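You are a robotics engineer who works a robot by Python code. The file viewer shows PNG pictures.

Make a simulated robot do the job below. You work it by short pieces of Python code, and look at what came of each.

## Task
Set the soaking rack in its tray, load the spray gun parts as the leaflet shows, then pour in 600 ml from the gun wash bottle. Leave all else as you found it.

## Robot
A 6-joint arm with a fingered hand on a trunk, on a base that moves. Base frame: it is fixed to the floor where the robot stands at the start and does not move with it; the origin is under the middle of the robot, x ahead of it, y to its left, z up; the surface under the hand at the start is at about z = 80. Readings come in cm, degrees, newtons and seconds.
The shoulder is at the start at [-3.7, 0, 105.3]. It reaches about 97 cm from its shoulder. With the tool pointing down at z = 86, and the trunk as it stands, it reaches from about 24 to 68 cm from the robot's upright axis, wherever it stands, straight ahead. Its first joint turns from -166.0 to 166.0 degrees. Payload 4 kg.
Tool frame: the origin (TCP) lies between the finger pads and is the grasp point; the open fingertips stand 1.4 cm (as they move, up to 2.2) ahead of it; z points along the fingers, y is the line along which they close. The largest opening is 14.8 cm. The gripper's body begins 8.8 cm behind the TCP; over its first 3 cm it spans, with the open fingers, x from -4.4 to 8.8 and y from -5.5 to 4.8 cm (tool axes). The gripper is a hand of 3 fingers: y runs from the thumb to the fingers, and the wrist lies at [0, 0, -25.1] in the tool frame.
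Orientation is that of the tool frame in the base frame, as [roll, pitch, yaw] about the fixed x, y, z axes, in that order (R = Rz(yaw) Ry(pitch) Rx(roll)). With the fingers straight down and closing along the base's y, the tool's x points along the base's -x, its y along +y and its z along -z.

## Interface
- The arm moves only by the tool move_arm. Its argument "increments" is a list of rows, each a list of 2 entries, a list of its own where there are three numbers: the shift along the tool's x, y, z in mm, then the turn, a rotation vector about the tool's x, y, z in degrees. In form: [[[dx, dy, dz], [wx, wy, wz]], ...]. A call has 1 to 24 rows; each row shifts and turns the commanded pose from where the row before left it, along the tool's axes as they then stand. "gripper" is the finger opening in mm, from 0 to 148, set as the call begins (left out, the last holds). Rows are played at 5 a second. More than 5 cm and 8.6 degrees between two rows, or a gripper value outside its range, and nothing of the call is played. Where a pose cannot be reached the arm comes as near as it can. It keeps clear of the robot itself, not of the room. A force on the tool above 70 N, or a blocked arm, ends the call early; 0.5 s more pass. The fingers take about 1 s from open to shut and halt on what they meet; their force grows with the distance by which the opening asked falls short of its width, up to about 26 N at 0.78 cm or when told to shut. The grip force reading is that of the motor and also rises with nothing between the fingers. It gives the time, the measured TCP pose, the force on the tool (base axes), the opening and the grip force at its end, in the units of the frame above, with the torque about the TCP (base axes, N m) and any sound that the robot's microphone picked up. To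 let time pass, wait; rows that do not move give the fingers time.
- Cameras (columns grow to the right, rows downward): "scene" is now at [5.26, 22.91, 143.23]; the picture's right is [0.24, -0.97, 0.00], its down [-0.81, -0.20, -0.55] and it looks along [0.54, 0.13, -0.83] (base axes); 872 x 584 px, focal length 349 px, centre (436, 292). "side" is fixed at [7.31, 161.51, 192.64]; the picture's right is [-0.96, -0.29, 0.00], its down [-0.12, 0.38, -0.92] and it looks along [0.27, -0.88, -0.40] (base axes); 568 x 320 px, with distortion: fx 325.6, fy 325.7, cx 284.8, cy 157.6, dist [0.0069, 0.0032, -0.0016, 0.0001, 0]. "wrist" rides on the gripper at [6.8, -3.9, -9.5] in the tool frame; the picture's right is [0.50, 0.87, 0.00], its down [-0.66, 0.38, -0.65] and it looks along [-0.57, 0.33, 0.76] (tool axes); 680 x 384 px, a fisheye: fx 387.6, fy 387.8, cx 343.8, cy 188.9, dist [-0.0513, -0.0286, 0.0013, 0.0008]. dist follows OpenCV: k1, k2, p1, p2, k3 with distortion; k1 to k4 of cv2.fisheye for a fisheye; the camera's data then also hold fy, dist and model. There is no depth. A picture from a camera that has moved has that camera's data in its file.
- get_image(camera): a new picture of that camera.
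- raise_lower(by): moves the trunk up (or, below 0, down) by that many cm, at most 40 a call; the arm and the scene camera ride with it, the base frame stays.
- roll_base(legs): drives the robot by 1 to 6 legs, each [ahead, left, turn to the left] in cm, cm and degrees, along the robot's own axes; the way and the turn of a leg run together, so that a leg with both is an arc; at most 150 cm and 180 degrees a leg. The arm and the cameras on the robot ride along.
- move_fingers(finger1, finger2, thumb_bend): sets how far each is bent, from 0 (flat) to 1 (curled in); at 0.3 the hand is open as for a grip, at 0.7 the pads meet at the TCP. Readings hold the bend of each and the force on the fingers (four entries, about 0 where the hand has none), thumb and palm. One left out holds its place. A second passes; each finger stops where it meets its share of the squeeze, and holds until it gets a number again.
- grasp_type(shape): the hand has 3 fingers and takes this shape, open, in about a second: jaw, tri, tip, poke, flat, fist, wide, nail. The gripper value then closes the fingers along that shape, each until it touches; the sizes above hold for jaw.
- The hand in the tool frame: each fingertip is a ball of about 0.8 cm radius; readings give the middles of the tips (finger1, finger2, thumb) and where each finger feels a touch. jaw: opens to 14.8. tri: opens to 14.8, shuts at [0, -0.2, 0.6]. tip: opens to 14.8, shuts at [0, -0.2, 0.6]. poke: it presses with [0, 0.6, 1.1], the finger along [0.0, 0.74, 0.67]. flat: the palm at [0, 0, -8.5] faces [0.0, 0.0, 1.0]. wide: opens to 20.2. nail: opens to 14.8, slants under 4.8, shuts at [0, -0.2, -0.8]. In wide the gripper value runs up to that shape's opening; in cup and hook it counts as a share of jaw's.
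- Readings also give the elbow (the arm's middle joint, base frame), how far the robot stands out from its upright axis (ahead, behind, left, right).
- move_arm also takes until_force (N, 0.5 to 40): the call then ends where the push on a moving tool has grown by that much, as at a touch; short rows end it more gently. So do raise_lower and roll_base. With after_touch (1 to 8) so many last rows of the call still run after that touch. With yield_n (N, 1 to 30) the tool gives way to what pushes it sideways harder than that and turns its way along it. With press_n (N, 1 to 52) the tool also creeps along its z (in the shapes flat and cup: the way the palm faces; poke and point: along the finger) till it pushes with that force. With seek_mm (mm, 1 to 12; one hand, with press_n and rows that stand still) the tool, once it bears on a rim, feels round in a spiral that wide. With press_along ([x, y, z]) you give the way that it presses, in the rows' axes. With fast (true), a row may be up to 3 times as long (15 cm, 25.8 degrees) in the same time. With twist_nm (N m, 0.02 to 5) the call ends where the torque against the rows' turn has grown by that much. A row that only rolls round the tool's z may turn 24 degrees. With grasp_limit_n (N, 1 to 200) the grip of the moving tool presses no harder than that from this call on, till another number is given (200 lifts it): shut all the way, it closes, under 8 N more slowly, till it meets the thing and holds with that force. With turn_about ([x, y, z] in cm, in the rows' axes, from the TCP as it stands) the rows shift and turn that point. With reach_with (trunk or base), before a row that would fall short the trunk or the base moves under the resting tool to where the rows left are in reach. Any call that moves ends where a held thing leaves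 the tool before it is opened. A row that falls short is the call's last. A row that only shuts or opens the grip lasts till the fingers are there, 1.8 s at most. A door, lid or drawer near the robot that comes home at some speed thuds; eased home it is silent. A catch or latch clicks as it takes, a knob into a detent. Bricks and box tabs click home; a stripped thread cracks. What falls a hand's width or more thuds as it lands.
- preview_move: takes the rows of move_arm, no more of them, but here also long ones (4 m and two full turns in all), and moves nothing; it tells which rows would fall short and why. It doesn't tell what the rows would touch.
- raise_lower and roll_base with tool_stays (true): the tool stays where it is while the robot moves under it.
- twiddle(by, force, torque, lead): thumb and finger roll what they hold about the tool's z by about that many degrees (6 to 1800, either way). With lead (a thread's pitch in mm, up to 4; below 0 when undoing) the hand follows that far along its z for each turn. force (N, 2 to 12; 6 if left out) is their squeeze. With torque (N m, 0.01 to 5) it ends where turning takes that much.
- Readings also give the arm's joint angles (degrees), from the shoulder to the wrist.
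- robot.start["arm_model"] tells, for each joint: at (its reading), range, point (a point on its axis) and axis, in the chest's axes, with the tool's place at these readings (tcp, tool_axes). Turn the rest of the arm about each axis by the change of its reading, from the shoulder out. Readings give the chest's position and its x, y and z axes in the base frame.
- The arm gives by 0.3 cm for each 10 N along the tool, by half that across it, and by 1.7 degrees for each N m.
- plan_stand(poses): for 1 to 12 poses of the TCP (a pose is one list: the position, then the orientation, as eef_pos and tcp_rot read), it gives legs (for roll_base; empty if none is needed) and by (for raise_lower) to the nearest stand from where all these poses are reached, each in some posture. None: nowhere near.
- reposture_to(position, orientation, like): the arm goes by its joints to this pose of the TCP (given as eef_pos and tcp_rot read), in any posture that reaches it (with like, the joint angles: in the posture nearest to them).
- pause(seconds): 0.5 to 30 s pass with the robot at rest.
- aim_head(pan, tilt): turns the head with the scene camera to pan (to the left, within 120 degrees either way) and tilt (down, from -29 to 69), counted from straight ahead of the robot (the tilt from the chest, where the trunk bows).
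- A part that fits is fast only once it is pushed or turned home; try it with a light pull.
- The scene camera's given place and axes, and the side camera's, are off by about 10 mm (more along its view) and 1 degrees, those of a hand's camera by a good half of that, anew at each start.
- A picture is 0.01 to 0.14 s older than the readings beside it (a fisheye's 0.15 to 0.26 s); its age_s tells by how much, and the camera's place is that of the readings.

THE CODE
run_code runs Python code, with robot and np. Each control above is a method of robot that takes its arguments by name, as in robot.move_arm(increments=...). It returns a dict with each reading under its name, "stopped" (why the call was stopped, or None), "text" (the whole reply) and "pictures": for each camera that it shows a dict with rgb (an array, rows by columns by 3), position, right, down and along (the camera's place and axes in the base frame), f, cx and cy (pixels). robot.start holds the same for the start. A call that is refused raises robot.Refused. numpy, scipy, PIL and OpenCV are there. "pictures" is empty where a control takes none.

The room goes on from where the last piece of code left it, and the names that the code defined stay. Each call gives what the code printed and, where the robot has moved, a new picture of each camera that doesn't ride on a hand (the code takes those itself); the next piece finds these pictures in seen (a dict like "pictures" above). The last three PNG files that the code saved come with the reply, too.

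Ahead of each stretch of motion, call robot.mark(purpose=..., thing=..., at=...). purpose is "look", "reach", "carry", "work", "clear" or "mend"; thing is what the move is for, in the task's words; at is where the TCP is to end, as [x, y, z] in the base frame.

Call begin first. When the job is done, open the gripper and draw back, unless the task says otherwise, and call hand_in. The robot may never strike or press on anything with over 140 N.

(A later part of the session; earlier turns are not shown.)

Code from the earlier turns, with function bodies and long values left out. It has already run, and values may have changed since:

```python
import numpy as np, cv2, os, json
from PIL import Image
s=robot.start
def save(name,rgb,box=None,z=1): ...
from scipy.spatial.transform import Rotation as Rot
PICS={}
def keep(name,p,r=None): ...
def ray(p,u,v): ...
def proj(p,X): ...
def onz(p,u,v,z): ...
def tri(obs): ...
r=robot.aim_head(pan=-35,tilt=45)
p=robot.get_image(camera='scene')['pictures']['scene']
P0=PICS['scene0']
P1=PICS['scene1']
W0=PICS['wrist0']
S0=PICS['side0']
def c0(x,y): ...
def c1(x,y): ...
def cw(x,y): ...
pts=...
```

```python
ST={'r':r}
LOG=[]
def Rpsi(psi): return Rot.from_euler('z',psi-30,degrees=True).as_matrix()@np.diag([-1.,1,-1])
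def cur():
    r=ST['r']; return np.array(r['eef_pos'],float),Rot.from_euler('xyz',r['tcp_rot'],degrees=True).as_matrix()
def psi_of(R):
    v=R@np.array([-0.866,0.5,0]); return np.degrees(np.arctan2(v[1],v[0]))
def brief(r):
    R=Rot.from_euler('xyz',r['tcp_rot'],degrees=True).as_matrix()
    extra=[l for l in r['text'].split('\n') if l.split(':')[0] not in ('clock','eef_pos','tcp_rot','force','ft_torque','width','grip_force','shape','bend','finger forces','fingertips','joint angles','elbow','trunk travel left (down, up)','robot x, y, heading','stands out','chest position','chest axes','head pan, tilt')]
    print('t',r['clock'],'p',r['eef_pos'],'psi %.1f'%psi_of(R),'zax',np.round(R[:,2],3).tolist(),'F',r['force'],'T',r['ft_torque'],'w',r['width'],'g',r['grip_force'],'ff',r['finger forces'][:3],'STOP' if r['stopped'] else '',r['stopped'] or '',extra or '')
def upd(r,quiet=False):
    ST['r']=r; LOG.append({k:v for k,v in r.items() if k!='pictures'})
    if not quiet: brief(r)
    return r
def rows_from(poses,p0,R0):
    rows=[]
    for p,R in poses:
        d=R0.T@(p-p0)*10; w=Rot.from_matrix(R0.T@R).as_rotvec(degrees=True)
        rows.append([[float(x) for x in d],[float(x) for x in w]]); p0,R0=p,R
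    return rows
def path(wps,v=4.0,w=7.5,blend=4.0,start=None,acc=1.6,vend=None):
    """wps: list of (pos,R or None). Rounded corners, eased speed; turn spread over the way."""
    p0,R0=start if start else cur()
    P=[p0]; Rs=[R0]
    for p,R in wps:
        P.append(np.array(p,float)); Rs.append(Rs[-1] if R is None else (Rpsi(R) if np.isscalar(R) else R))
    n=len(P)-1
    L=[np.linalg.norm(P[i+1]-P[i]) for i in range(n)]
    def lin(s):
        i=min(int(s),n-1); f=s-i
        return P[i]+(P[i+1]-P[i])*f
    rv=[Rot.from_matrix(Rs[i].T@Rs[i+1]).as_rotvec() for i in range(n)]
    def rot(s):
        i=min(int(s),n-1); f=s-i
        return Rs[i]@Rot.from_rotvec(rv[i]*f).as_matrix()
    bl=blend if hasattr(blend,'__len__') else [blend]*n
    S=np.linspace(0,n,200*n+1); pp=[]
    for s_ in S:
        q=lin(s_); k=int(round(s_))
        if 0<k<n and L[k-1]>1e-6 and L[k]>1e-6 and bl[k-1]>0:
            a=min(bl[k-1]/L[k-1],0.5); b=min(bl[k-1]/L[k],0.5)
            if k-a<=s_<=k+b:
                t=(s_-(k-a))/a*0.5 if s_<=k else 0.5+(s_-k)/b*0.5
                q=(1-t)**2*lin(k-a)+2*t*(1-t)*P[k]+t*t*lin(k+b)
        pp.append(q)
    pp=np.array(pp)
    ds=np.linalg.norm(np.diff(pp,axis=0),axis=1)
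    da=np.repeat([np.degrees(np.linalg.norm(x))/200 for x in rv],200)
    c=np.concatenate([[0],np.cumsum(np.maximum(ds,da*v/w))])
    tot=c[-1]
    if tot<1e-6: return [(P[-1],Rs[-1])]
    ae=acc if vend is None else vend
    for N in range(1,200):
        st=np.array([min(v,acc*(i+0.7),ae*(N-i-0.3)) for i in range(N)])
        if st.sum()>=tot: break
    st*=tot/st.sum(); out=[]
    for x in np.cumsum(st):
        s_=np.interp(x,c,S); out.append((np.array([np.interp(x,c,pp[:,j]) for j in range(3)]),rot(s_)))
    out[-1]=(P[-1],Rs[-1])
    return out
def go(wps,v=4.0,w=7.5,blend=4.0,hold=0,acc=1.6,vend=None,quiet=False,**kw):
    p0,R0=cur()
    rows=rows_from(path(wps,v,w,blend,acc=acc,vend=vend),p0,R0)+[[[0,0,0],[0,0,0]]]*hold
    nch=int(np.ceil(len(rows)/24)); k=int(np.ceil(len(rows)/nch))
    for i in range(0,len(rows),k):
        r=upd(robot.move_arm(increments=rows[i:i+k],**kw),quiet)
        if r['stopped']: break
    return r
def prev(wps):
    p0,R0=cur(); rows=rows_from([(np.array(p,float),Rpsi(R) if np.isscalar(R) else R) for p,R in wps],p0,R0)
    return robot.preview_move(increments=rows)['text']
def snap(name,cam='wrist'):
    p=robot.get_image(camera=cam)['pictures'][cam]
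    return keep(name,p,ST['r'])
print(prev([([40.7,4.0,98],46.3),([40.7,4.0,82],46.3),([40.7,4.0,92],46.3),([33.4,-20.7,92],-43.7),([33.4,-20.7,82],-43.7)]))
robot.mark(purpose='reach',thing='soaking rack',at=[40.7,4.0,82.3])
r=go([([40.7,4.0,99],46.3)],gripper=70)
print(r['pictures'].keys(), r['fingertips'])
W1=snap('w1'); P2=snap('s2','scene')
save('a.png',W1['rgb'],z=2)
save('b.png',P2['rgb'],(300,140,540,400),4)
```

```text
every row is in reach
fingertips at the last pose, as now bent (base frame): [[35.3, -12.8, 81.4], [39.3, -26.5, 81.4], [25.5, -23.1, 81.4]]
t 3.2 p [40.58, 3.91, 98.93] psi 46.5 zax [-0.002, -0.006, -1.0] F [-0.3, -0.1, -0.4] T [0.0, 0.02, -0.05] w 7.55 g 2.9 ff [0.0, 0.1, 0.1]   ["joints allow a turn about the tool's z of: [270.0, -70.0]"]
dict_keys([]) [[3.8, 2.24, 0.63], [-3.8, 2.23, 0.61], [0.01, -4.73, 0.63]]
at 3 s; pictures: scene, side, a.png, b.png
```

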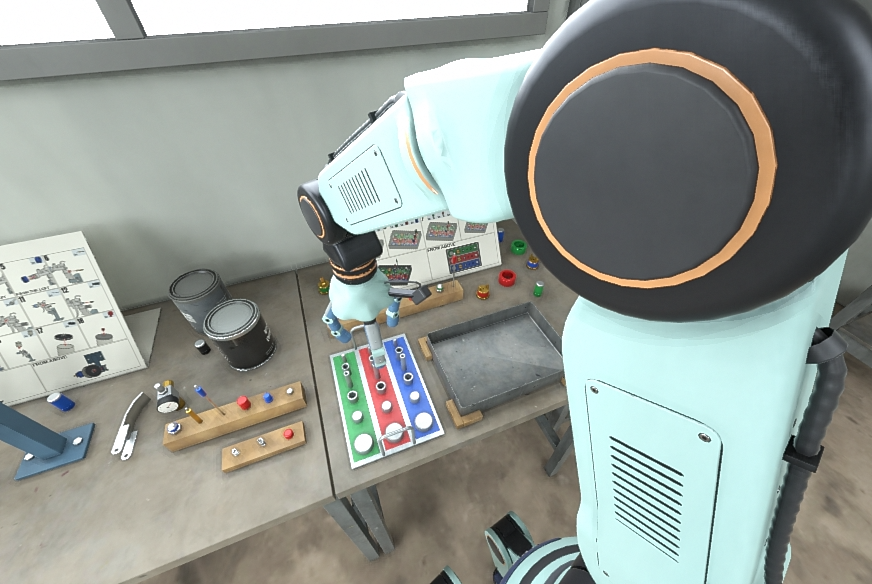

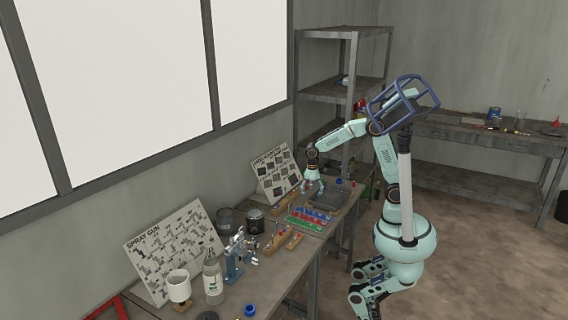

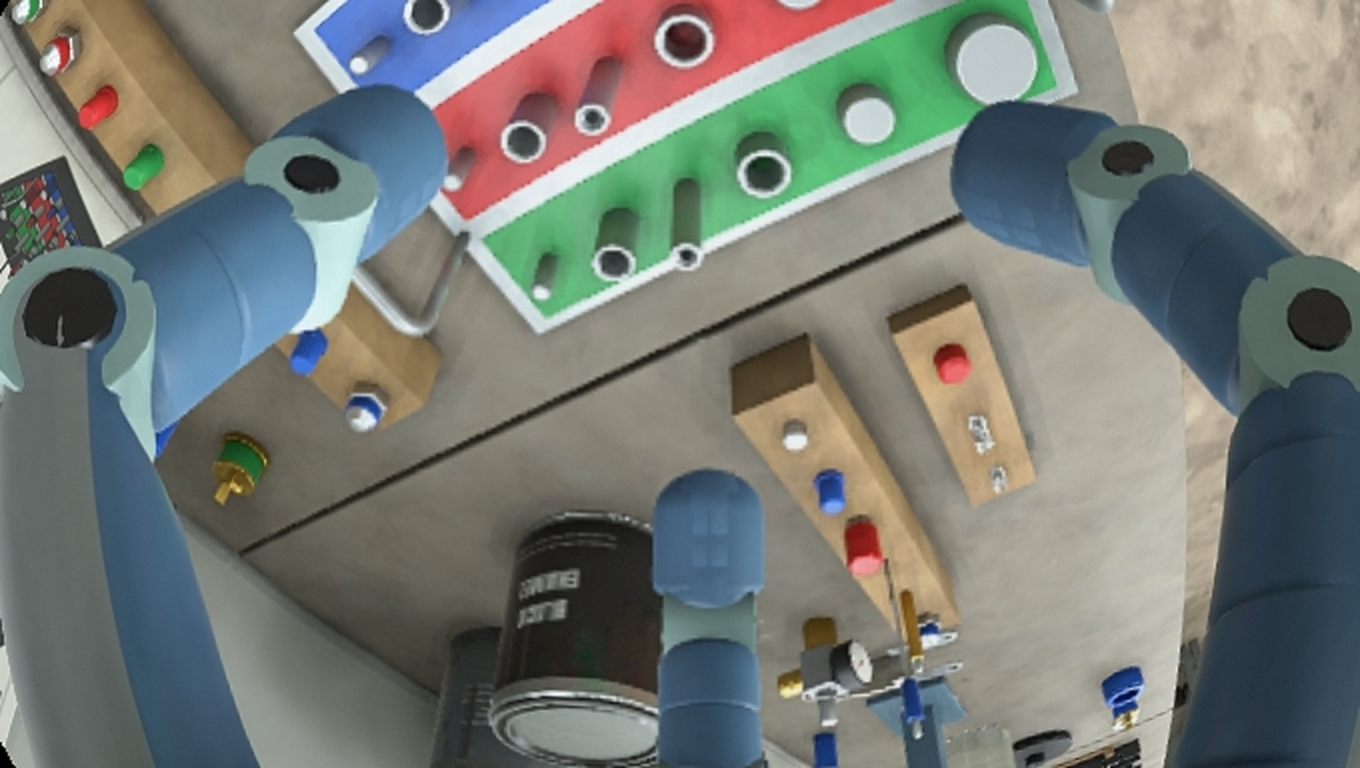

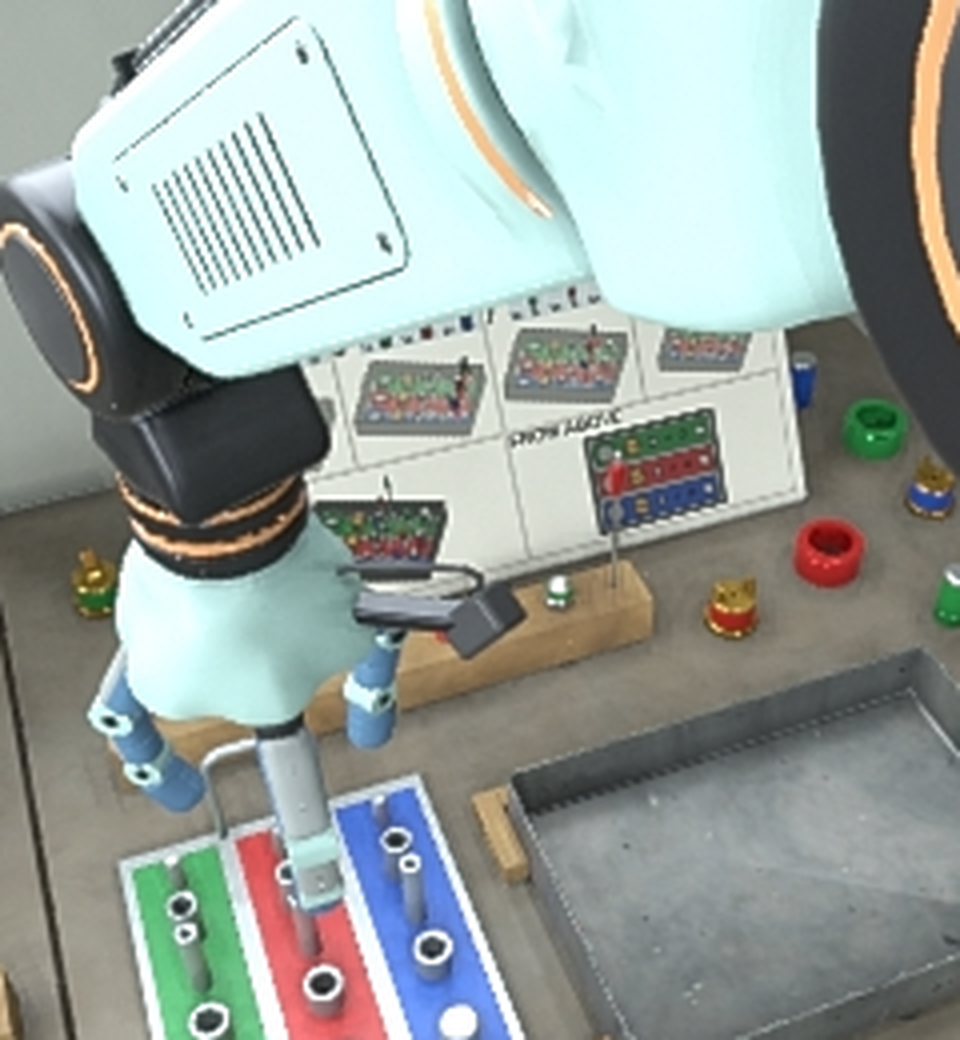

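```python
r=upd(robot.pause(seconds=0.5)); print(r['fingertips'],r['bend'],r['joint angles'],r['chest position'])
W1=snap('w1'); P2=snap('s2','scene')
def tool_of(p): return p['eef'],Rot.from_euler('xyz',p['rot'],degrees=True).as_matrix()
for Wp in (W0,W1):
    t,R=tool_of(Wp)
    print(R.T@(Wp['position']-t), np.round(R.T@Wp['right'],4).tolist(),np.round(R.T@Wp['down'],4).tolist(),np.round(R.T@Wp['along'],4).tolist())
def draw_tips(p,z=2):
    t,R=tool_of(p)
    im=np.array(Image.fromarray(p['rgb']).resize((p['rgb'].shape[1]*z,p['rgb'].shape[0]*z),Image.LANCZOS))
    for f in p['fingertips']:
        X=t+R@np.array(f); d=X-p['position']; d/=np.linalg.norm(d)
        a=np.cross(d,[0,0,1.]); a/=np.linalg.norm(a); b=np.cross(d,a)
        q=proj(p,[X+0.8*(np.cos(k)*a+np.sin(k)*b) for k in np.linspace(0,6.283,40)])
        cv2.polylines(im,[np.round((q+0.5)*z).astype(np.int32)],True,(255,255,0),1)
    return im
Image.fromarray(draw_tips(W0)).save('a.png'); Image.fromarray(draw_tips(W1)).save('b.png')
a=draw_tips(P2,6)[260*6:390*6,300*6:440*6]; b=draw_tips(P1,6)[210*6:340*6,370*6:510*6]
Image.fromarray(np.hstack([a,b])).save('c.png')
```

```text
t 3.7 p [40.57, 3.88, 98.94] psi 46.5 zax [-0.001, -0.004, -1.0] F [0.0, -0.7, 0.4] T [-0.03, 0.01, -0.02] w 6.77 g 0.1 ff [0.1, 0.0, 0.1]   ['mean force: [-0.07, -0.19, -0.19]']
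[[3.58, 2.02, 0.59], [-3.58, 2.08, 0.6], [0.02, -4.31, 0.61]] [0.52, 0.52, 0.51] [-5.6, 5.5, 0.0, 108.4, -1.4, 56.1, -100.0] [-6.61, 0.08, 105.85]
[ 6.77 -3.86 -9.36] [0.5007, 0.8656, 0.0019] [-0.6552, 0.3804, -0.6526] [-0.5657, 0.3256, 0.7577]
[ 6.72 -3.92 -9.34] [0.497, 0.8678, -0.0011] [-0.6567, 0.3753, -0.6542] [-0.5672, 0.3259, 0.7563]
at 4 s; pictures: scene, side, a.png, b.png, c.png
```

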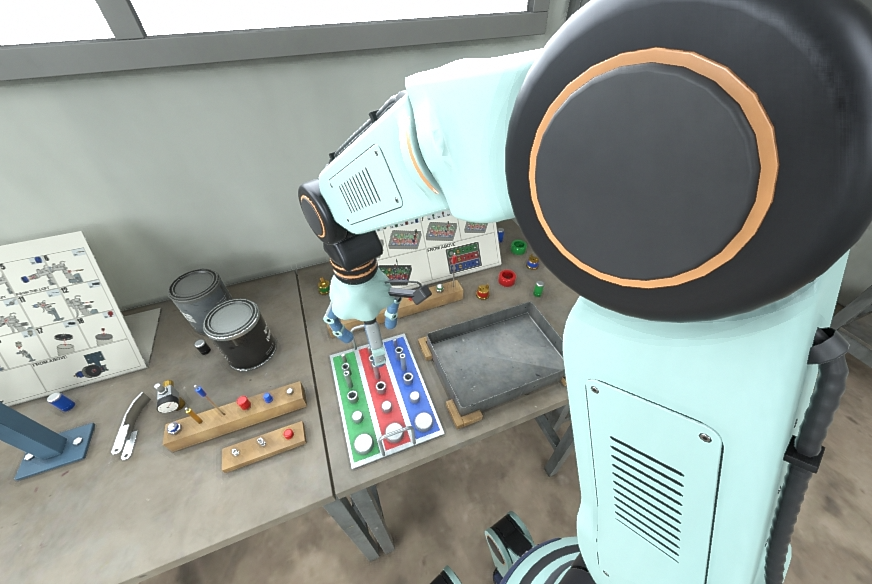

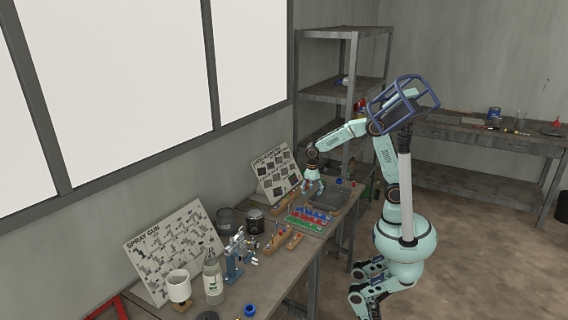

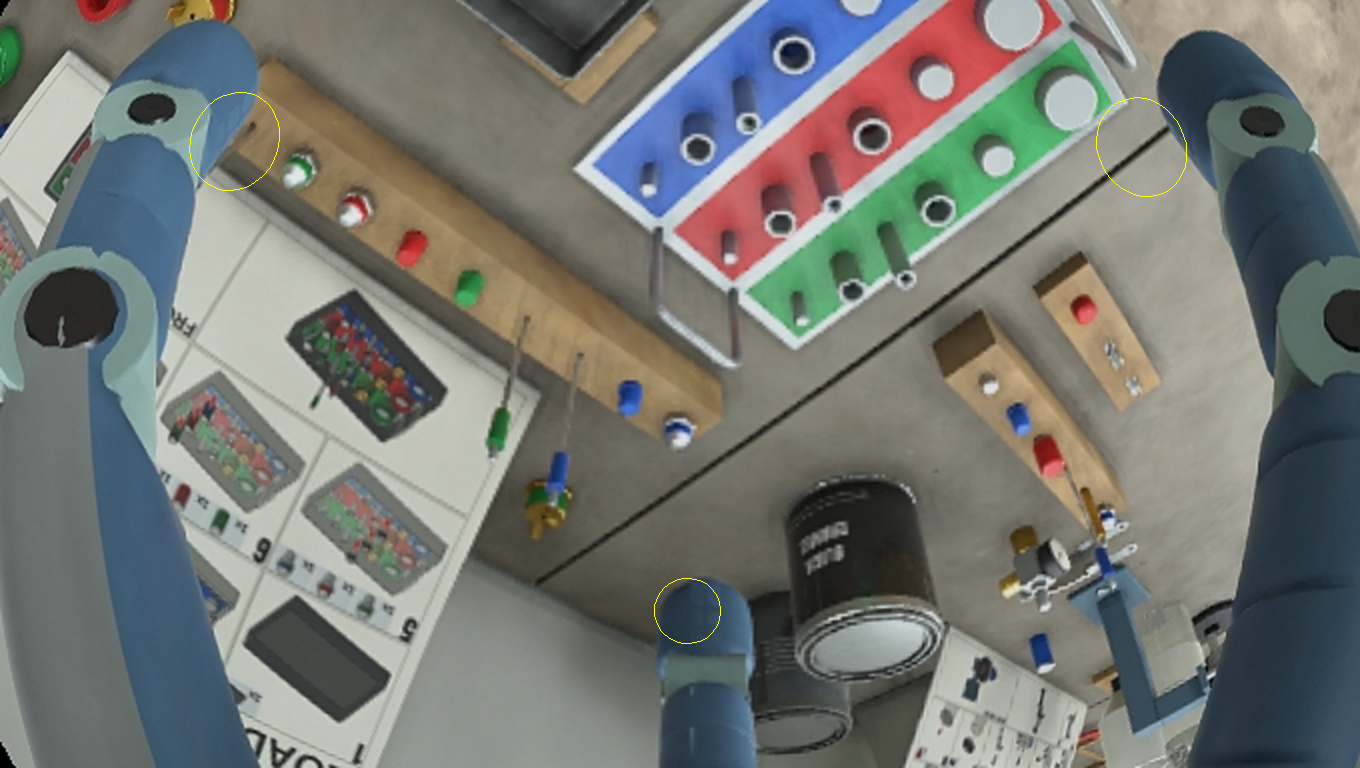

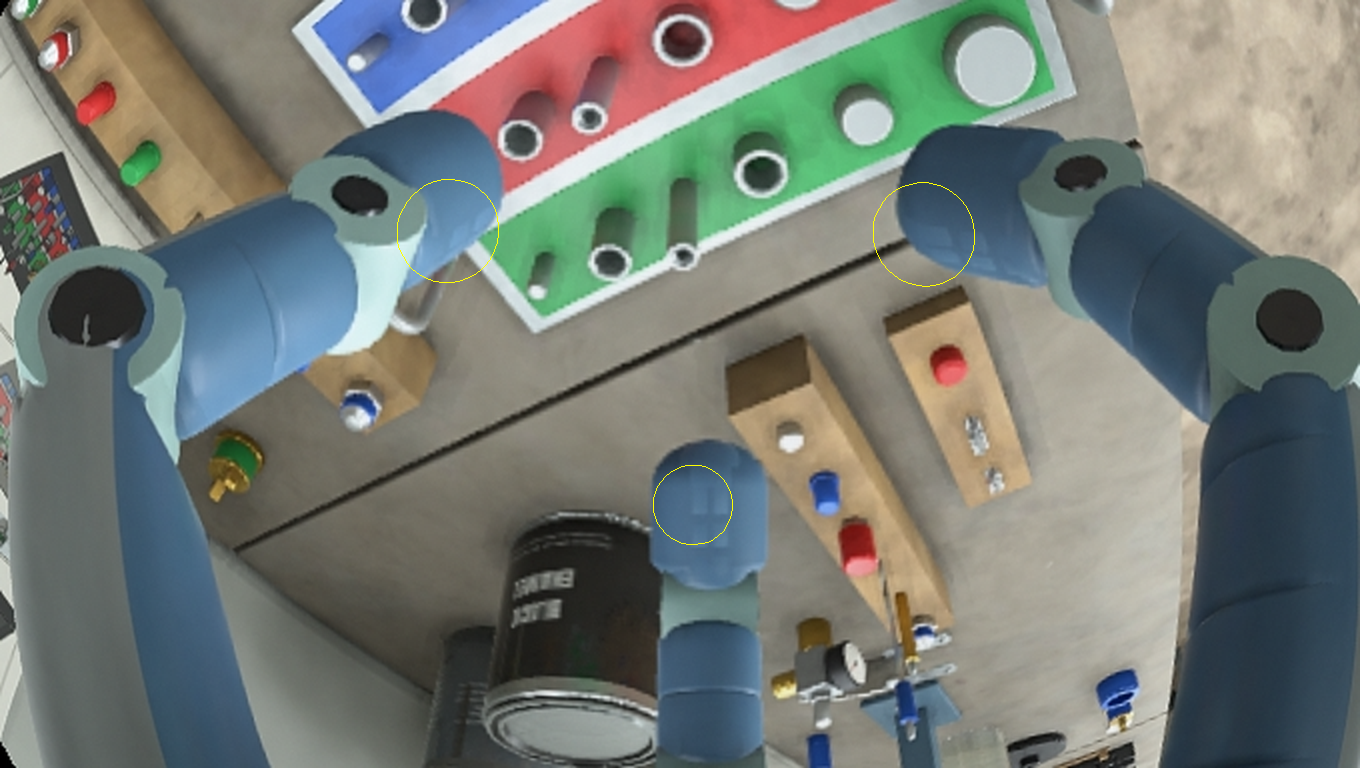

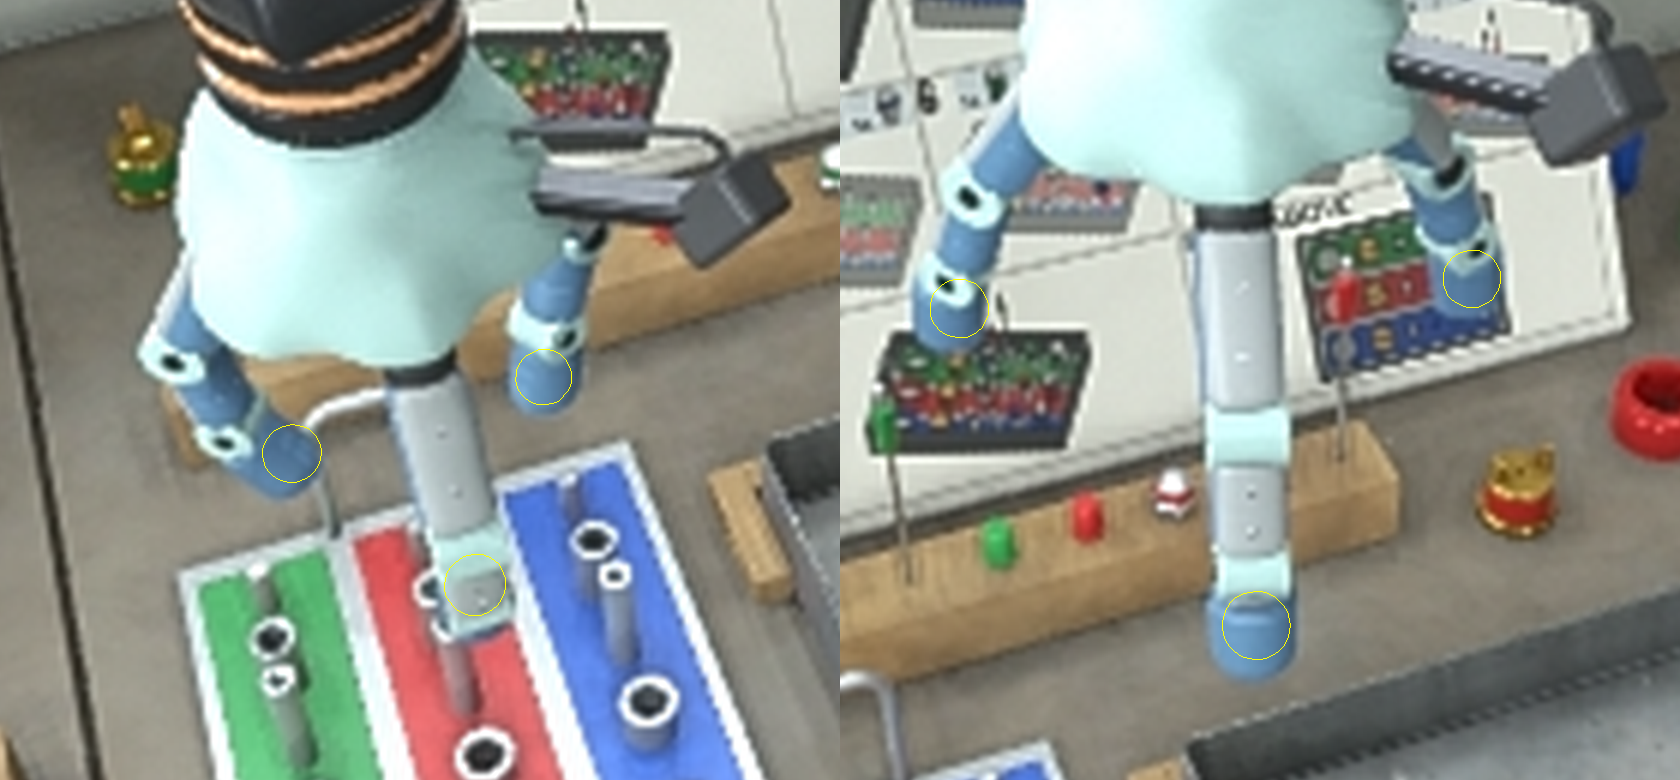

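```python
from scipy.ndimage import map_coordinates, gaussian_filter
from scipy.optimize import minimize, least_squares
TH=np.linspace(0,2*np.pi,48,endpoint=False); CS=np.stack([np.cos(TH),np.sin(TH),0*TH],1)
def samp(I,uv): return map_coordinates(I,[uv[:,1],uv[:,0]],order=1,mode='nearest')
def circ(p,uv,z,r,kind='disc',I=None,dr=None,fitr=True):
    if I is None: I=gaussian_filter(p['rgb'].astype(float).min(2),0.6)
    X0=onz(p,uv[0],uv[1],z); px=np.linalg.norm(X0-p['position'])/p['f']
    d=dr or px*0.9
    def f(x):
        C=X0+[x[0],x[1],0]; rr=r+(x[2] if fitr else 0)
        g=lambda q:samp(I,proj(p,C+q*CS))
        if kind=='disc': v=g(rr-d)-g(rr+d)
        elif kind=='hole': v=g(rr+d)-g(rr-d)
        else: v=g(rr)-0.5*(g(max(rr-1.6*d,0.01))+g(rr+1.6*d))
        return -np.mean(np.sign(v)*np.sqrt(np.abs(v)+5))
    o=minimize(f,[0,0,0],method='Nelder-Mead',options={'initial_simplex':np.vstack([np.zeros(3),np.eye(3)*px*0.8]),'xatol':1e-3,'fatol':1e-3})
    C=X0+[o.x[0],o.x[1],0]
    return proj(p,C),r+o.x[2],-o.fun
OBS={}  # point -> {pic:(u,v)}
def add(name,pic,uv): OBS.setdefault(name,{})[pic]=np.array(uv,float)
w1pts={'g big':(992,62),'g mid':(864,119),'g sock':(761,173),'r sock':(683,39),'g tube':(683,256),'r tube':(589,117),'g sock2':(610,262),'r sock2':(520,140),'b sock2':(424,12),'g pin':(537,291),'b pin':(356,62),'rack far left':(535,333),'rack far right':(291,30),'rack near left':(1075,95),'blue noz':(357,418)}
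spec={'big':(82,1.6,'disc'),'mid':(82,0.9,'disc'),'sock':(82.4,0.8,'ring'),'tube':(85.5,0.4,'ring'),'sock2':(83.3,0.65,'ring'),'pin':(82.4,0.3,'disc')}
for k,v in pts.items():
    for nm,q in zip(['scene0','scene1','wrist0'],v):
        if q is not None: add(k,nm,q)
for k,q in w1pts.items(): add(k,'w1',cw(*q))
add('b big','scene0',c0(330,915)); add('b big','scene1',c1(521,903)); add('b mid','scene0',c0(353,837)); add('b mid','scene1',c1(495,827))
for k in OBS:
    kk=k.split()
    if len(kk)==2 and kk[1] in spec:
        z,r_,kind=spec[kk[1]]; out=[]
        for nm,uv in OBS[k].items():
            if kk[1]=='pin' and nm.startswith('s'): continue
            if k=='r big' and nm.startswith('s'): continue
            q,rr,sc=circ(PICS[nm],uv,z,r_,kind)
            out.append((nm,np.round(q-uv,1).tolist(),round(rr,2)))
            if np.linalg.norm(q-uv)<1.5: OBS[k][nm]=q
        print(k,out)
save('a.png',P0['rgb'],(400,170,640,340),5)
save('b.png',P1['rgb'],(130,250,370,480),5)
```

```text
g big [('scene0', [0.6, -0.3], np.float64(1.59)), ('scene1', [-0.4, 0.4], np.float64(1.59)), ('wrist0', [1.7, 1.5], np.float64(1.65)), ('w1', [2.3, 2.4], np.float64(1.65))]
r big [('wrist0', [1.2, 0.0], np.float64(1.67))]
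g mid [('scene0', [0.7, -0.2], np.float64(0.91)), ('scene1', [0.0, -0.1], np.float64(0.91)), ('wrist0', [0.8, 1.8], np.float64(0.94)), ('w1', [1.9, 1.7], np.float64(0.95))]
r mid [('scene0', [0.5, -0.6], np.float64(0.91)), ('scene1', [-0.3, -0.3], np.float64(0.92)), ('wrist0', [0.7, 0.7], np.float64(0.95))]
g sock [('scene0', [0.4, -0.4], np.float64(0.81)), ('scene1', [-0.0, -0.1], np.float64(0.81)), ('wrist0', [0.4, 1.7], np.float64(0.85)), ('w1', [0.5, 0.9], np.float64(0.86))]
r sock [('scene0', [0.3, -0.4], np.float64(0.82)), ('scene1', [0.1, 0.2], np.float64(0.81)), ('wrist0', [0.5, 1.2], np.float64(0.86)), ('w1', [-0.2, 1.3], np.float64(0.87))]
b sock [('scene0', [0.7, -0.1], np.float64(0.82)), ('scene1', [0.2, 0.2], np.float64(0.81)), ('wrist0', [0.4, 0.8], np.float64(0.86))]
g tube [('scene0', [-0.1, 0.0], np.float64(0.4)), ('scene1', [0.0, -0.2], np.float64(0.38)), ('wrist0', [0.3, 0.7], np.float64(0.42)), ('w1', [-0.2, 0.9], np.float64(0.46))]
r tube [('scene0', [-0.1, -0.0], np.float64(0.41)), ('scene1', [-0.2, 0.1], np.float64(0.38)), ('wrist0', [0.4, 1.1], np.float64(0.44)), ('w1', [0.0, 0.8], np.float64(0.46))]
b tube [('scene0', [-0.1, 0.1], np.float64(0.42)), ('scene1', [-0.2, 0.3], np.float64(0.41)), ('wrist0', [-0.1, 0.4], np.float64(0.44))]
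g sock2 [('scene0', [-0.1, 0.1], np.float64(0.65)), ('scene1', [-0.3, 0.2], np.float64(0.65)), ('wrist0', [0.5, 0.3], np.float64(0.7)), ('w1', [0.2, 0.7], np.float64(0.7))]
r sock2 [('scene0', [0.3, 0.0], np.float64(0.65)), ('scene1', [-0.1, -0.0], np.float64(0.64)), ('wrist0', [0.4, 1.2], np.float64(0.7)), ('w1', [0.1, 0.3], np.float64(0.71))]
b sock2 [('scene0', [0.4, 0.2], np.float64(0.67)), ('scene1', [-0.1, -0.0], np.float64(0.66)), ('wrist0', [0.2, 0.3], np.float64(0.7)), ('w1', [0.2, -0.5], np.float64(0.71))]
g pin [('wrist0', [0.0, 0.9], np.float64(0.31)), ('w1', [0.1, 0.7], np.float64(0.34))]
r pin [('wrist0', [0.1, 0.9], np.float64(0.32))]
b pin [('wrist0', [-0.1, 1.1], np.float64(0.34)), ('w1', [0.2, 0.5], np.float64(0.34))]
b big [('scene0', [0.6, -0.4], np.float64(1.57)), ('scene1', [-0.0, -0.5], np.float64(1.57))]
b mid [('scene0', [0.9, -0.1], np.float64(0.9)), ('scene1', [-0.2, -0.0], np.float64(0.91))]
at 4 s; pictures: a.png, b.png
```

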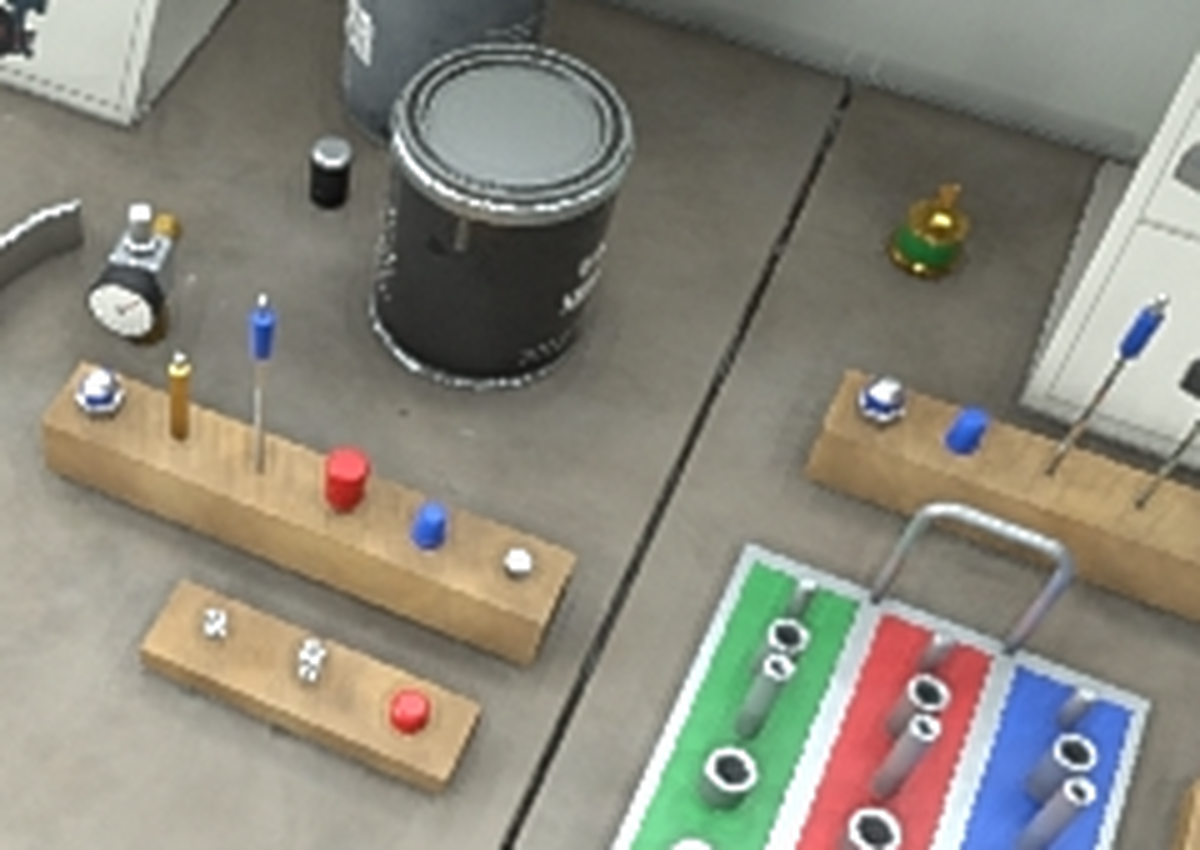

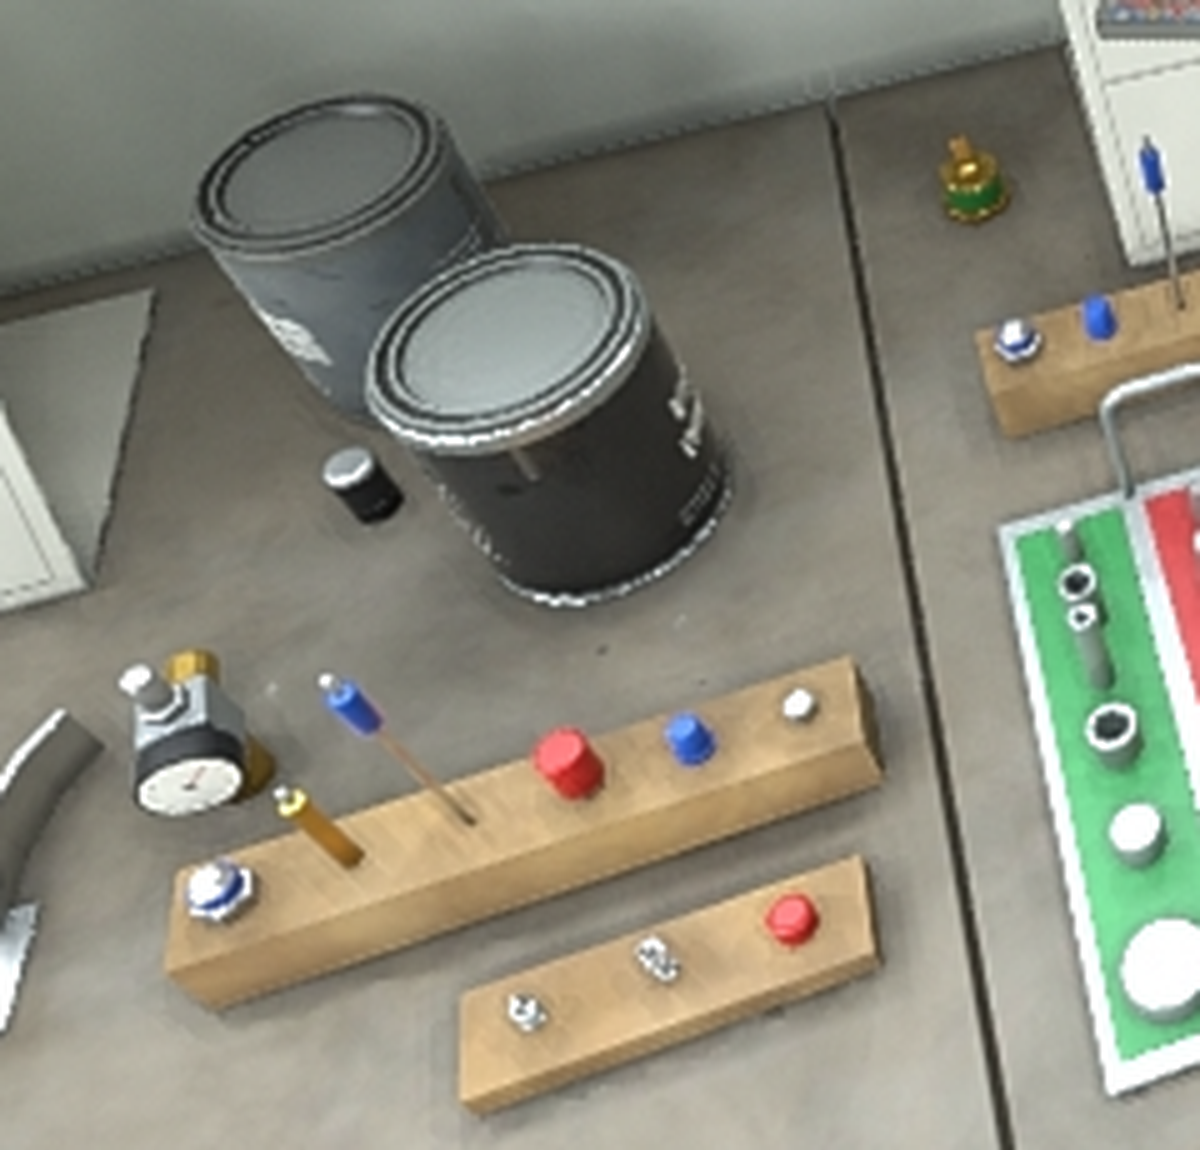

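```python
for k in OBS:
    kk=k.split()
    if len(kk)==2 and kk[1] in ('big','mid','sock'):
        z,r_,kind=spec[kk[1]]
        for nm in ('wrist0','w1'):
            if nm in OBS[k]: OBS[k][nm]=circ(PICS[nm],OBS[k][nm],z,r_,kind)[0]
a0=lambda x,y:(400+(x+.5)/5-.5,170+(y+.5)/5-.5); a1=lambda x,y:(130+(x+.5)/5-.5,250+(y+.5)/5-.5); cw=lambda x,y:((x+.5)/2-.5,(y+.5)/2-.5)
more={'seam end':[a0(849,92),a1(832,108),cw(538,582),cw(236,550)],
'white screw':[a0(518,561),a1(798,704),cw(990,386),cw(790,439)],
'blk2 c1':[a0(577,553),a1(851,657),cw(933,348),cw(727,367)],
'blk3 c1':[a0(483,708),a1(862,856),cw(1034,290),cw(886,319)],
'blk3 c2':[a0(182,579),a1(461,995),cw(1123,410),cw(972,506)],
'blk3 c3':[a0(140,645),None,cw(1162,382),cw(1030,485)],
'red knob2':[a0(409,708),a1(792,915),cw(1085,313),cw(948,369)],
'red cyl2':[a0(347,463),a1(561,750),cw(1052,466),cw(860,562)],
'blue cyl2':[a0(431,513),a1(686,726),cw(1021,425),cw(826,505)]}
for k,v in more.items():
    for nm,q in zip(['scene0','scene1','wrist0','w1'],v):
        if q is not None: add(k,nm,q)
SIG={k:1.0 for k in list(more)+['rack far left','rack far right','rack near left','rack near right','blue noz','blue needle top','tray far left']}
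def camtype(p): return {'fisheye':'w','radial':'d'}.get(p.get('model'),'s')
def apply(p,m,e=None):
    A=np.stack([p['right'],p['down'],p['along']],1)
    U,_,Vt=np.linalg.svd(A); A=U@Vt
    q=dict(p); pos=p['position']+A@m[:3]; A=A@Rot.from_rotvec(m[3:6],degrees=True).as_matrix()
    if e is not None:
        E=Rot.from_rotvec(e[3:6],degrees=True).as_matrix()
        c=p['eef'] if camtype(p)=='w' else pos
        pos=c+E@(pos-c)+e[:3]; A=E@A
    q['position']=pos; q['right'],q['down'],q['along']=A[:,0],A[:,1],A[:,2]
    return q
MOUNT={'w':np.zeros(6),'s':np.zeros(6),'d':np.zeros(6)}; PERR={}; PT={}
def BA(names=None,extra=None,verbose=True,obs=None):
    obs=obs or OBS
    names=names or sorted({n for v in obs.values() for n in v})
    keys=[k for k,v in obs.items() if len([n for n in v if n in names])>=2]
    X0=[tri([(apply(PICS[n],MOUNT[camtype(PICS[n])]),*uv) for n,uv in obs[k].items() if n in names])[0] for k in keys]
    x0=np.concatenate([MOUNT['w'],MOUNT['s']]+[PERR.get(n,np.zeros(6)) for n in names]+X0)
    idx={n:[i for i,k in enumerate(keys) if n in obs[k]] for n in names}
    uv={n:np.array([obs[keys[i]][n] for i in idx[n]]) for n in names}
    sg={n:np.array([SIG.get(keys[i],0.35) for i in idx[n]])[:,None] for n in names}
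    def un(x):
        return {'w':x[:6],'s':x[6:12]},{n:x[12+6*i:18+6*i] for i,n in enumerate(names)},x[12+6*len(names):].reshape(-1,3)
    def f(x,det=False):
        M,E,X=un(x); res=[M['w']/[.5,.5,.5,.6,.6,.6],M['s']/[.8,.8,1.2,1,1,1]]; D={}
        for n in names:
            p=PICS[n]; t=camtype(p)
            res.append(E[n]/([.03]*3+[.12]*3 if t=='w' else [.04]*3+[.08]*3))
            if len(idx[n]):
                e=(proj(apply(p,M[t],E[n]),X[idx[n]])-uv[n]); D[n]=e
                e=e/sg[n]; res.append((e/(1+(e/3)**2)**.25).ravel())
        if extra: res.append(extra(M,E,dict(zip(keys,X))))
        return D if det else np.concatenate(res)
    o=least_squares(f,x0)
    M,E,X=un(o.x); MOUNT.update(M); PERR.update(E); PT.update(dict(zip(keys,X)))
    C=np.linalg.inv(o.jac.T@o.jac); sd=np.sqrt(np.diag(C)); BA.sd=dict(zip(keys,sd[12+6*len(names):].reshape(-1,3)))
    if verbose:
        print('cost',o.cost,'n',len(o.fun)-len(o.x)); print('w',M['w'],sd[:6]); print('s',M['s'],sd[6:12])
        D=f(o.x,True)
        for n in D: print(n,'err',E[n],'rms %.2f'%np.sqrt((D[n]**2).mean()),[(keys[i],np.round(e,1).tolist()) for i,e in zip(idx[n],D[n]) if np.abs(e).max()>3*SIG.get(keys[i],.35)])
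def level(M,E,X):
    res=[]
    for t in spec:
        z=[X[c+' '+t][2] for c in 'grb' if c+' '+t in X]
        if len(z)>1: res+=list((np.array(z)-np.mean(z))/0.02)
    z=[X[k][2] for k in ['rack far left','rack far right','rack near left'] if k in X]
    if z: res+=list((np.array(z)-np.mean(z))/0.03)
    return np.array(res)
BA(extra=level)
for k in PT: print(k,PT[k],BA.sd[k])
def cal(n):
    p=PICS[n] if isinstance(n,str) else n
    return apply(p,MOUNT[camtype(p)],PERR.get(n) if isinstance(n,str) else None)
Image.fromarray(draw_tips(cal('w1'))).save('b.png')
```

```text
cost 67.29350434701568 n 163
w [-0.06  0.55  0.75 -0.3  -0.56  0.35] [0.34 0.38 0.38 0.27 0.35 0.33]
s [ 0.27 -0.19 -0.84  0.31  0.21  0.49] [0.24 0.45 0.41 0.28 0.31 0.33]
scene0 err [-0.   -0.   -0.01 -0.02  0.01  0.01] rms 1.08 [('blk2 c1', [-0.3, 8.4])]
scene1 err [ 0.    0.    0.01  0.01 -0.03 -0.01] rms 1.07 [('blk2 c1', [5.7, 5.8])]
w1 err [-0.    0.01  0.01  0.07 -0.    0.09] rms 0.52 []
wrist0 err [ 0.   -0.01 -0.01 -0.07  0.01 -0.11] rms 0.26 []
rack far left [55.24  8.84 81.38] [0.49 0.44 0.5 ]
rack far right [50.82 -7.91 81.38] [0.46 0.42 0.5 ]
rack near left [30.91 15.42 81.38] [0.31 0.31 0.5 ]
rack near right [26.28 -1.22 81.98] [0.78 0.77 2.21]
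g big [33.25 11.78 82.52] [0.31 0.3  0.49]
r big [31.74  6.27 82.51] [0.31 0.29 0.49]
g mid [38.43 10.38 82.76] [0.35 0.33 0.48]
r mid [36.93  4.83 82.76] [0.34 0.32 0.48]
g sock [42.55  9.26 83.14] [0.38 0.36 0.48]
r sock [41.07  3.73 83.14] [0.37 0.34 0.48]
b sock [39.57 -1.84 83.14] [0.36 0.34 0.48]
g tube [45.66  8.47 86.26] [0.39 0.37 0.47]
r tube [44.16  2.91 86.26] [0.38 0.36 0.47]
b tube [42.69 -2.66 86.26] [0.38 0.36 0.47]
g sock2 [48.62  7.67 84.26] [0.42 0.39 0.48]
r sock2 [47.14  2.1  84.26] [0.4  0.38 0.48]
b sock2 [45.66 -3.45 84.26] [0.4  0.38 0.48]
g pin [52.05  6.81 83.48] [0.44 0.42 0.48]
r pin [50.52  1.22 83.48] [0.43 0.41 0.48]
b pin [49.07 -4.36 83.48] [0.42 0.4  0.48]
blue noz [61.96  4.44 85.35] [0.56 0.49 0.54]
blue needle top [59.96 -3.03 94.9 ] [0.56 0.47 0.51]
tray far left [ 44.84 -10.37  85.38] [0.43 0.39 0.56]
b big [30.33  0.62 82.52] [0.3  0.29 0.49]
b mid [35.48 -0.74 82.76] [0.34 0.32 0.48]
seam end [88.56  4.91 80.31] [0.87 0.68 0.65]
white screw [49.4  18.88 84.82] [0.44 0.43 0.51]
blk2 c1 [50.51 16.05 81.79] [0.46 0.45 0.55]
blk3 c1 [43.71 19.06 81.48] [0.4  0.4  0.52]
blk3 c2 [46.93 32.66 82.27] [0.45 0.47 0.51]
blk3 c3 [43.43 33.66 82.26] [0.43 0.49 0.53]
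red knob2 [42.56 22.09 82.99] [0.39 0.4  0.51]
red cyl2 [51.33 26.56 86.6 ] [0.46 0.47 0.49]
blue cyl2 [50.41 22.67 85.62] [0.45 0.45 0.5 ]
at 4 s; pictures: b.png
```

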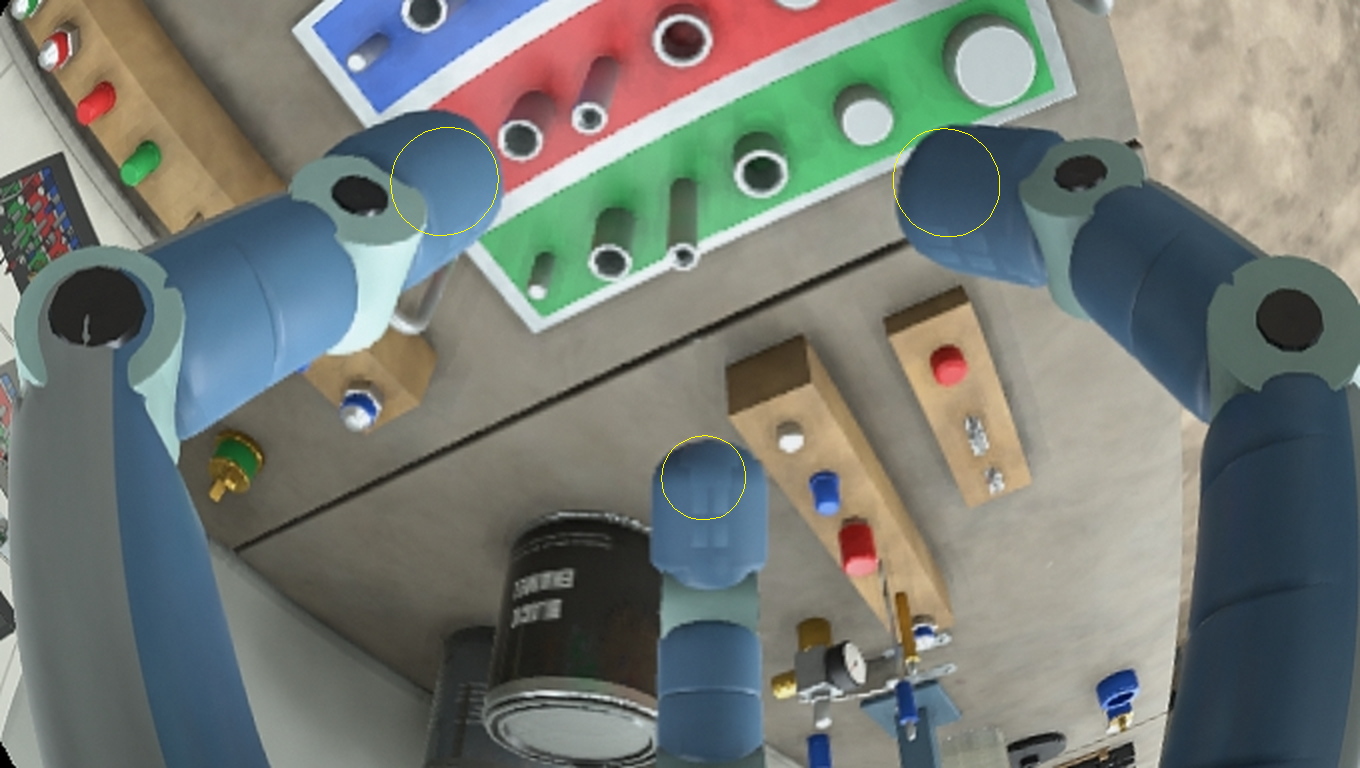

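```python
for k in ['blk2 c1','blk3 c1']: OBS.pop(k,None)
def blob(p,uv,rad=22,thr=70):
    I=p['rgb'].astype(float); m=(I.max(2)<thr)&((I[...,2]-I[...,0])<12)
    n,lab=cv2.connectedComponents(m.astype(np.uint8)); l=lab[int(uv[1]),int(uv[0])]
    ys,xs=np.nonzero(lab==l); h=cv2.convexHull(np.stack([xs,ys],1)); M=cv2.moments(h)
    return np.array([M['m10']/M['m00'],M['m01']/M['m00']]),len(xs)
D={('wrist0','th','d'):(150,107),('wrist0','th','m'):(80,300),('wrist0','f1','d'):(1263,121),('w1','th','d'):(360,196),('w1','th','m'):(105,300),('w1','f1','d'):(1081,173),('w1','f1','m'):(1289,319)}
DISC={}
for k,v in D.items():
    DISC[k],n=blob(PICS[k[0]],cw(*v)); print(k,DISC[k]*2,n)
FDIR={'th':np.array([0,-1.,0]),'f1':np.array([.866,.5,0]),'f2':np.array([-.866,.5,0])}
FLAT={'th':np.array([1.,0,0]),'f1':np.array([.5,-.866,0])}
def wtool(m):
    # nominal wrist camera in tool frame
    al=np.array([-.5662,.3269,.7567]); al/=np.linalg.norm(al); ri=np.array([.5,.866,0]); ri/=np.linalg.norm(ri); ri-=al*(ri@al); dn=np.cross(al,ri)
    q=dict(W0); q.update(position=np.array([6.755,-3.9,-9.35]),right=ri,down=dn,along=al)
    return apply(q,m)
def fj(m,k,off):
    c=wtool(m); d=ray(c,*DISC[k]); n=FLAT[k[1]]; t=(off-c['position']@n)/(d@n); X=c['position']+t*d
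    return np.array([X@FDIR[k[1]],X[2]])
for off in (0.8,1.0,1.2):
    print(off,{k:fj(MOUNT['w'],k,off) for k in DISC})
print(wtool(MOUNT['w'])['position'])
```

```text
('wrist0', 'th', 'd') [151.23 108.07] 271
('wrist0', 'th', 'm') [ 69.2  308.41] 1379
('wrist0', 'f1', 'd') [1260.8   120.74] 275
('w1', 'th', 'd') [358.96 194.45] 397
('w1', 'th', 'm') [ 94.96 307.1 ] 1420
('w1', 'f1', 'd') [1079.42  172.54] 342
('w1', 'f1', 'm') [1288.93  319.58] 827
0.8 {('wrist0', 'th', 'd'): array([ 8.28, -1.63]), ('wrist0', 'th', 'm'): array([ 6.97, -5.04]), ('wrist0', 'f1', 'd'): array([ 8.27, -2.16]), ('w1', 'th', 'd'): array([ 5.  , -1.65]), ('w1', 'th', 'm'): array([ 6.72, -4.88]), ('w1', 'f1', 'd'): array([ 5.6 , -1.65]), ('w1', 'f1', 'm'): array([ 6.47, -5.01])}
1.0 {('wrist0', 'th', 'd'): array([ 8.1 , -1.93]), ('wrist0', 'th', 'm'): array([ 6.83, -5.2 ]), ('wrist0', 'f1', 'd'): array([ 8.08, -2.42]), ('w1', 'th', 'd'): array([ 4.94, -1.94]), ('w1', 'th', 'm'): array([ 6.6 , -5.04]), ('w1', 'f1', 'd'): array([ 5.51, -1.93]), ('w1', 'f1', 'm'): array([ 6.35, -5.17])}
1.2 {('wrist0', 'th', 'd'): array([ 7.91, -2.22]), ('wrist0', 'th', 'm'): array([ 6.7 , -5.36]), ('wrist0', 'f1', 'd'): array([ 7.89, -2.69]), ('w1', 'th', 'd'): array([ 4.89, -2.23]), ('w1', 'th', 'm'): array([ 6.47, -5.21]), ('w1', 'f1', 'd'): array([ 5.43, -2.22]), ('w1', 'f1', 'm'): array([ 6.23, -5.33])}
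[ 5.94 -3.5  -9.14]
at 4 s; pictures: none, as the robot has not moved
```

```python
r=go([([41.05,3.7,89.0],66)],gripper=29,v=2.5,hold=2)
print(r['fingertips'])
W2=snap('w2'); P3=snap('s3','scene')
def overlay(n,P=None,z=2,tips=True,box=None):
    p=cal(n); im=draw_tips(p,z) if tips else np.array(Image.fromarray(p['rgb']).resize((p['rgb'].shape[1]*z,p['rgb'].shape[0]*z),Image.LANCZOS))
    for k,X in (P if P is not None else PT).items():
        if (np.array(X)-p['position'])@p['along']<1: continue
        q=np.round((proj(p,X)+.5)*z-.5).astype(int)
        if np.abs(q).max()<5000: cv2.drawMarker(im,tuple(int(v) for v in q),(255,0,255),cv2.MARKER_CROSS,9,1)
    if box: im=im[box[1]*z:box[3]*z,box[0]*z:box[2]*z]
    return Image.fromarray(im)
overlay('w2').save('a.png')
```

```text
t 5.6 p [41.09, 3.79, 88.96] psi 65.9 zax [0.004, 0.007, -1.0] F [0.8, -0.6, -0.7] T [-0.01, 0.0, -0.02] w 2.77 g 0.1 ff [0.1, 0.1, 0.0]   ['mean force: [0.22, -0.12, 0.09]', "joints allow a turn about the tool's z of: [290.0, -50.0]"]
[[1.88, 1.15, 0.65], [-1.87, 1.06, 0.55], [0.06, -2.15, 0.6]]
at 6 s; pictures: scene, side, a.png
```

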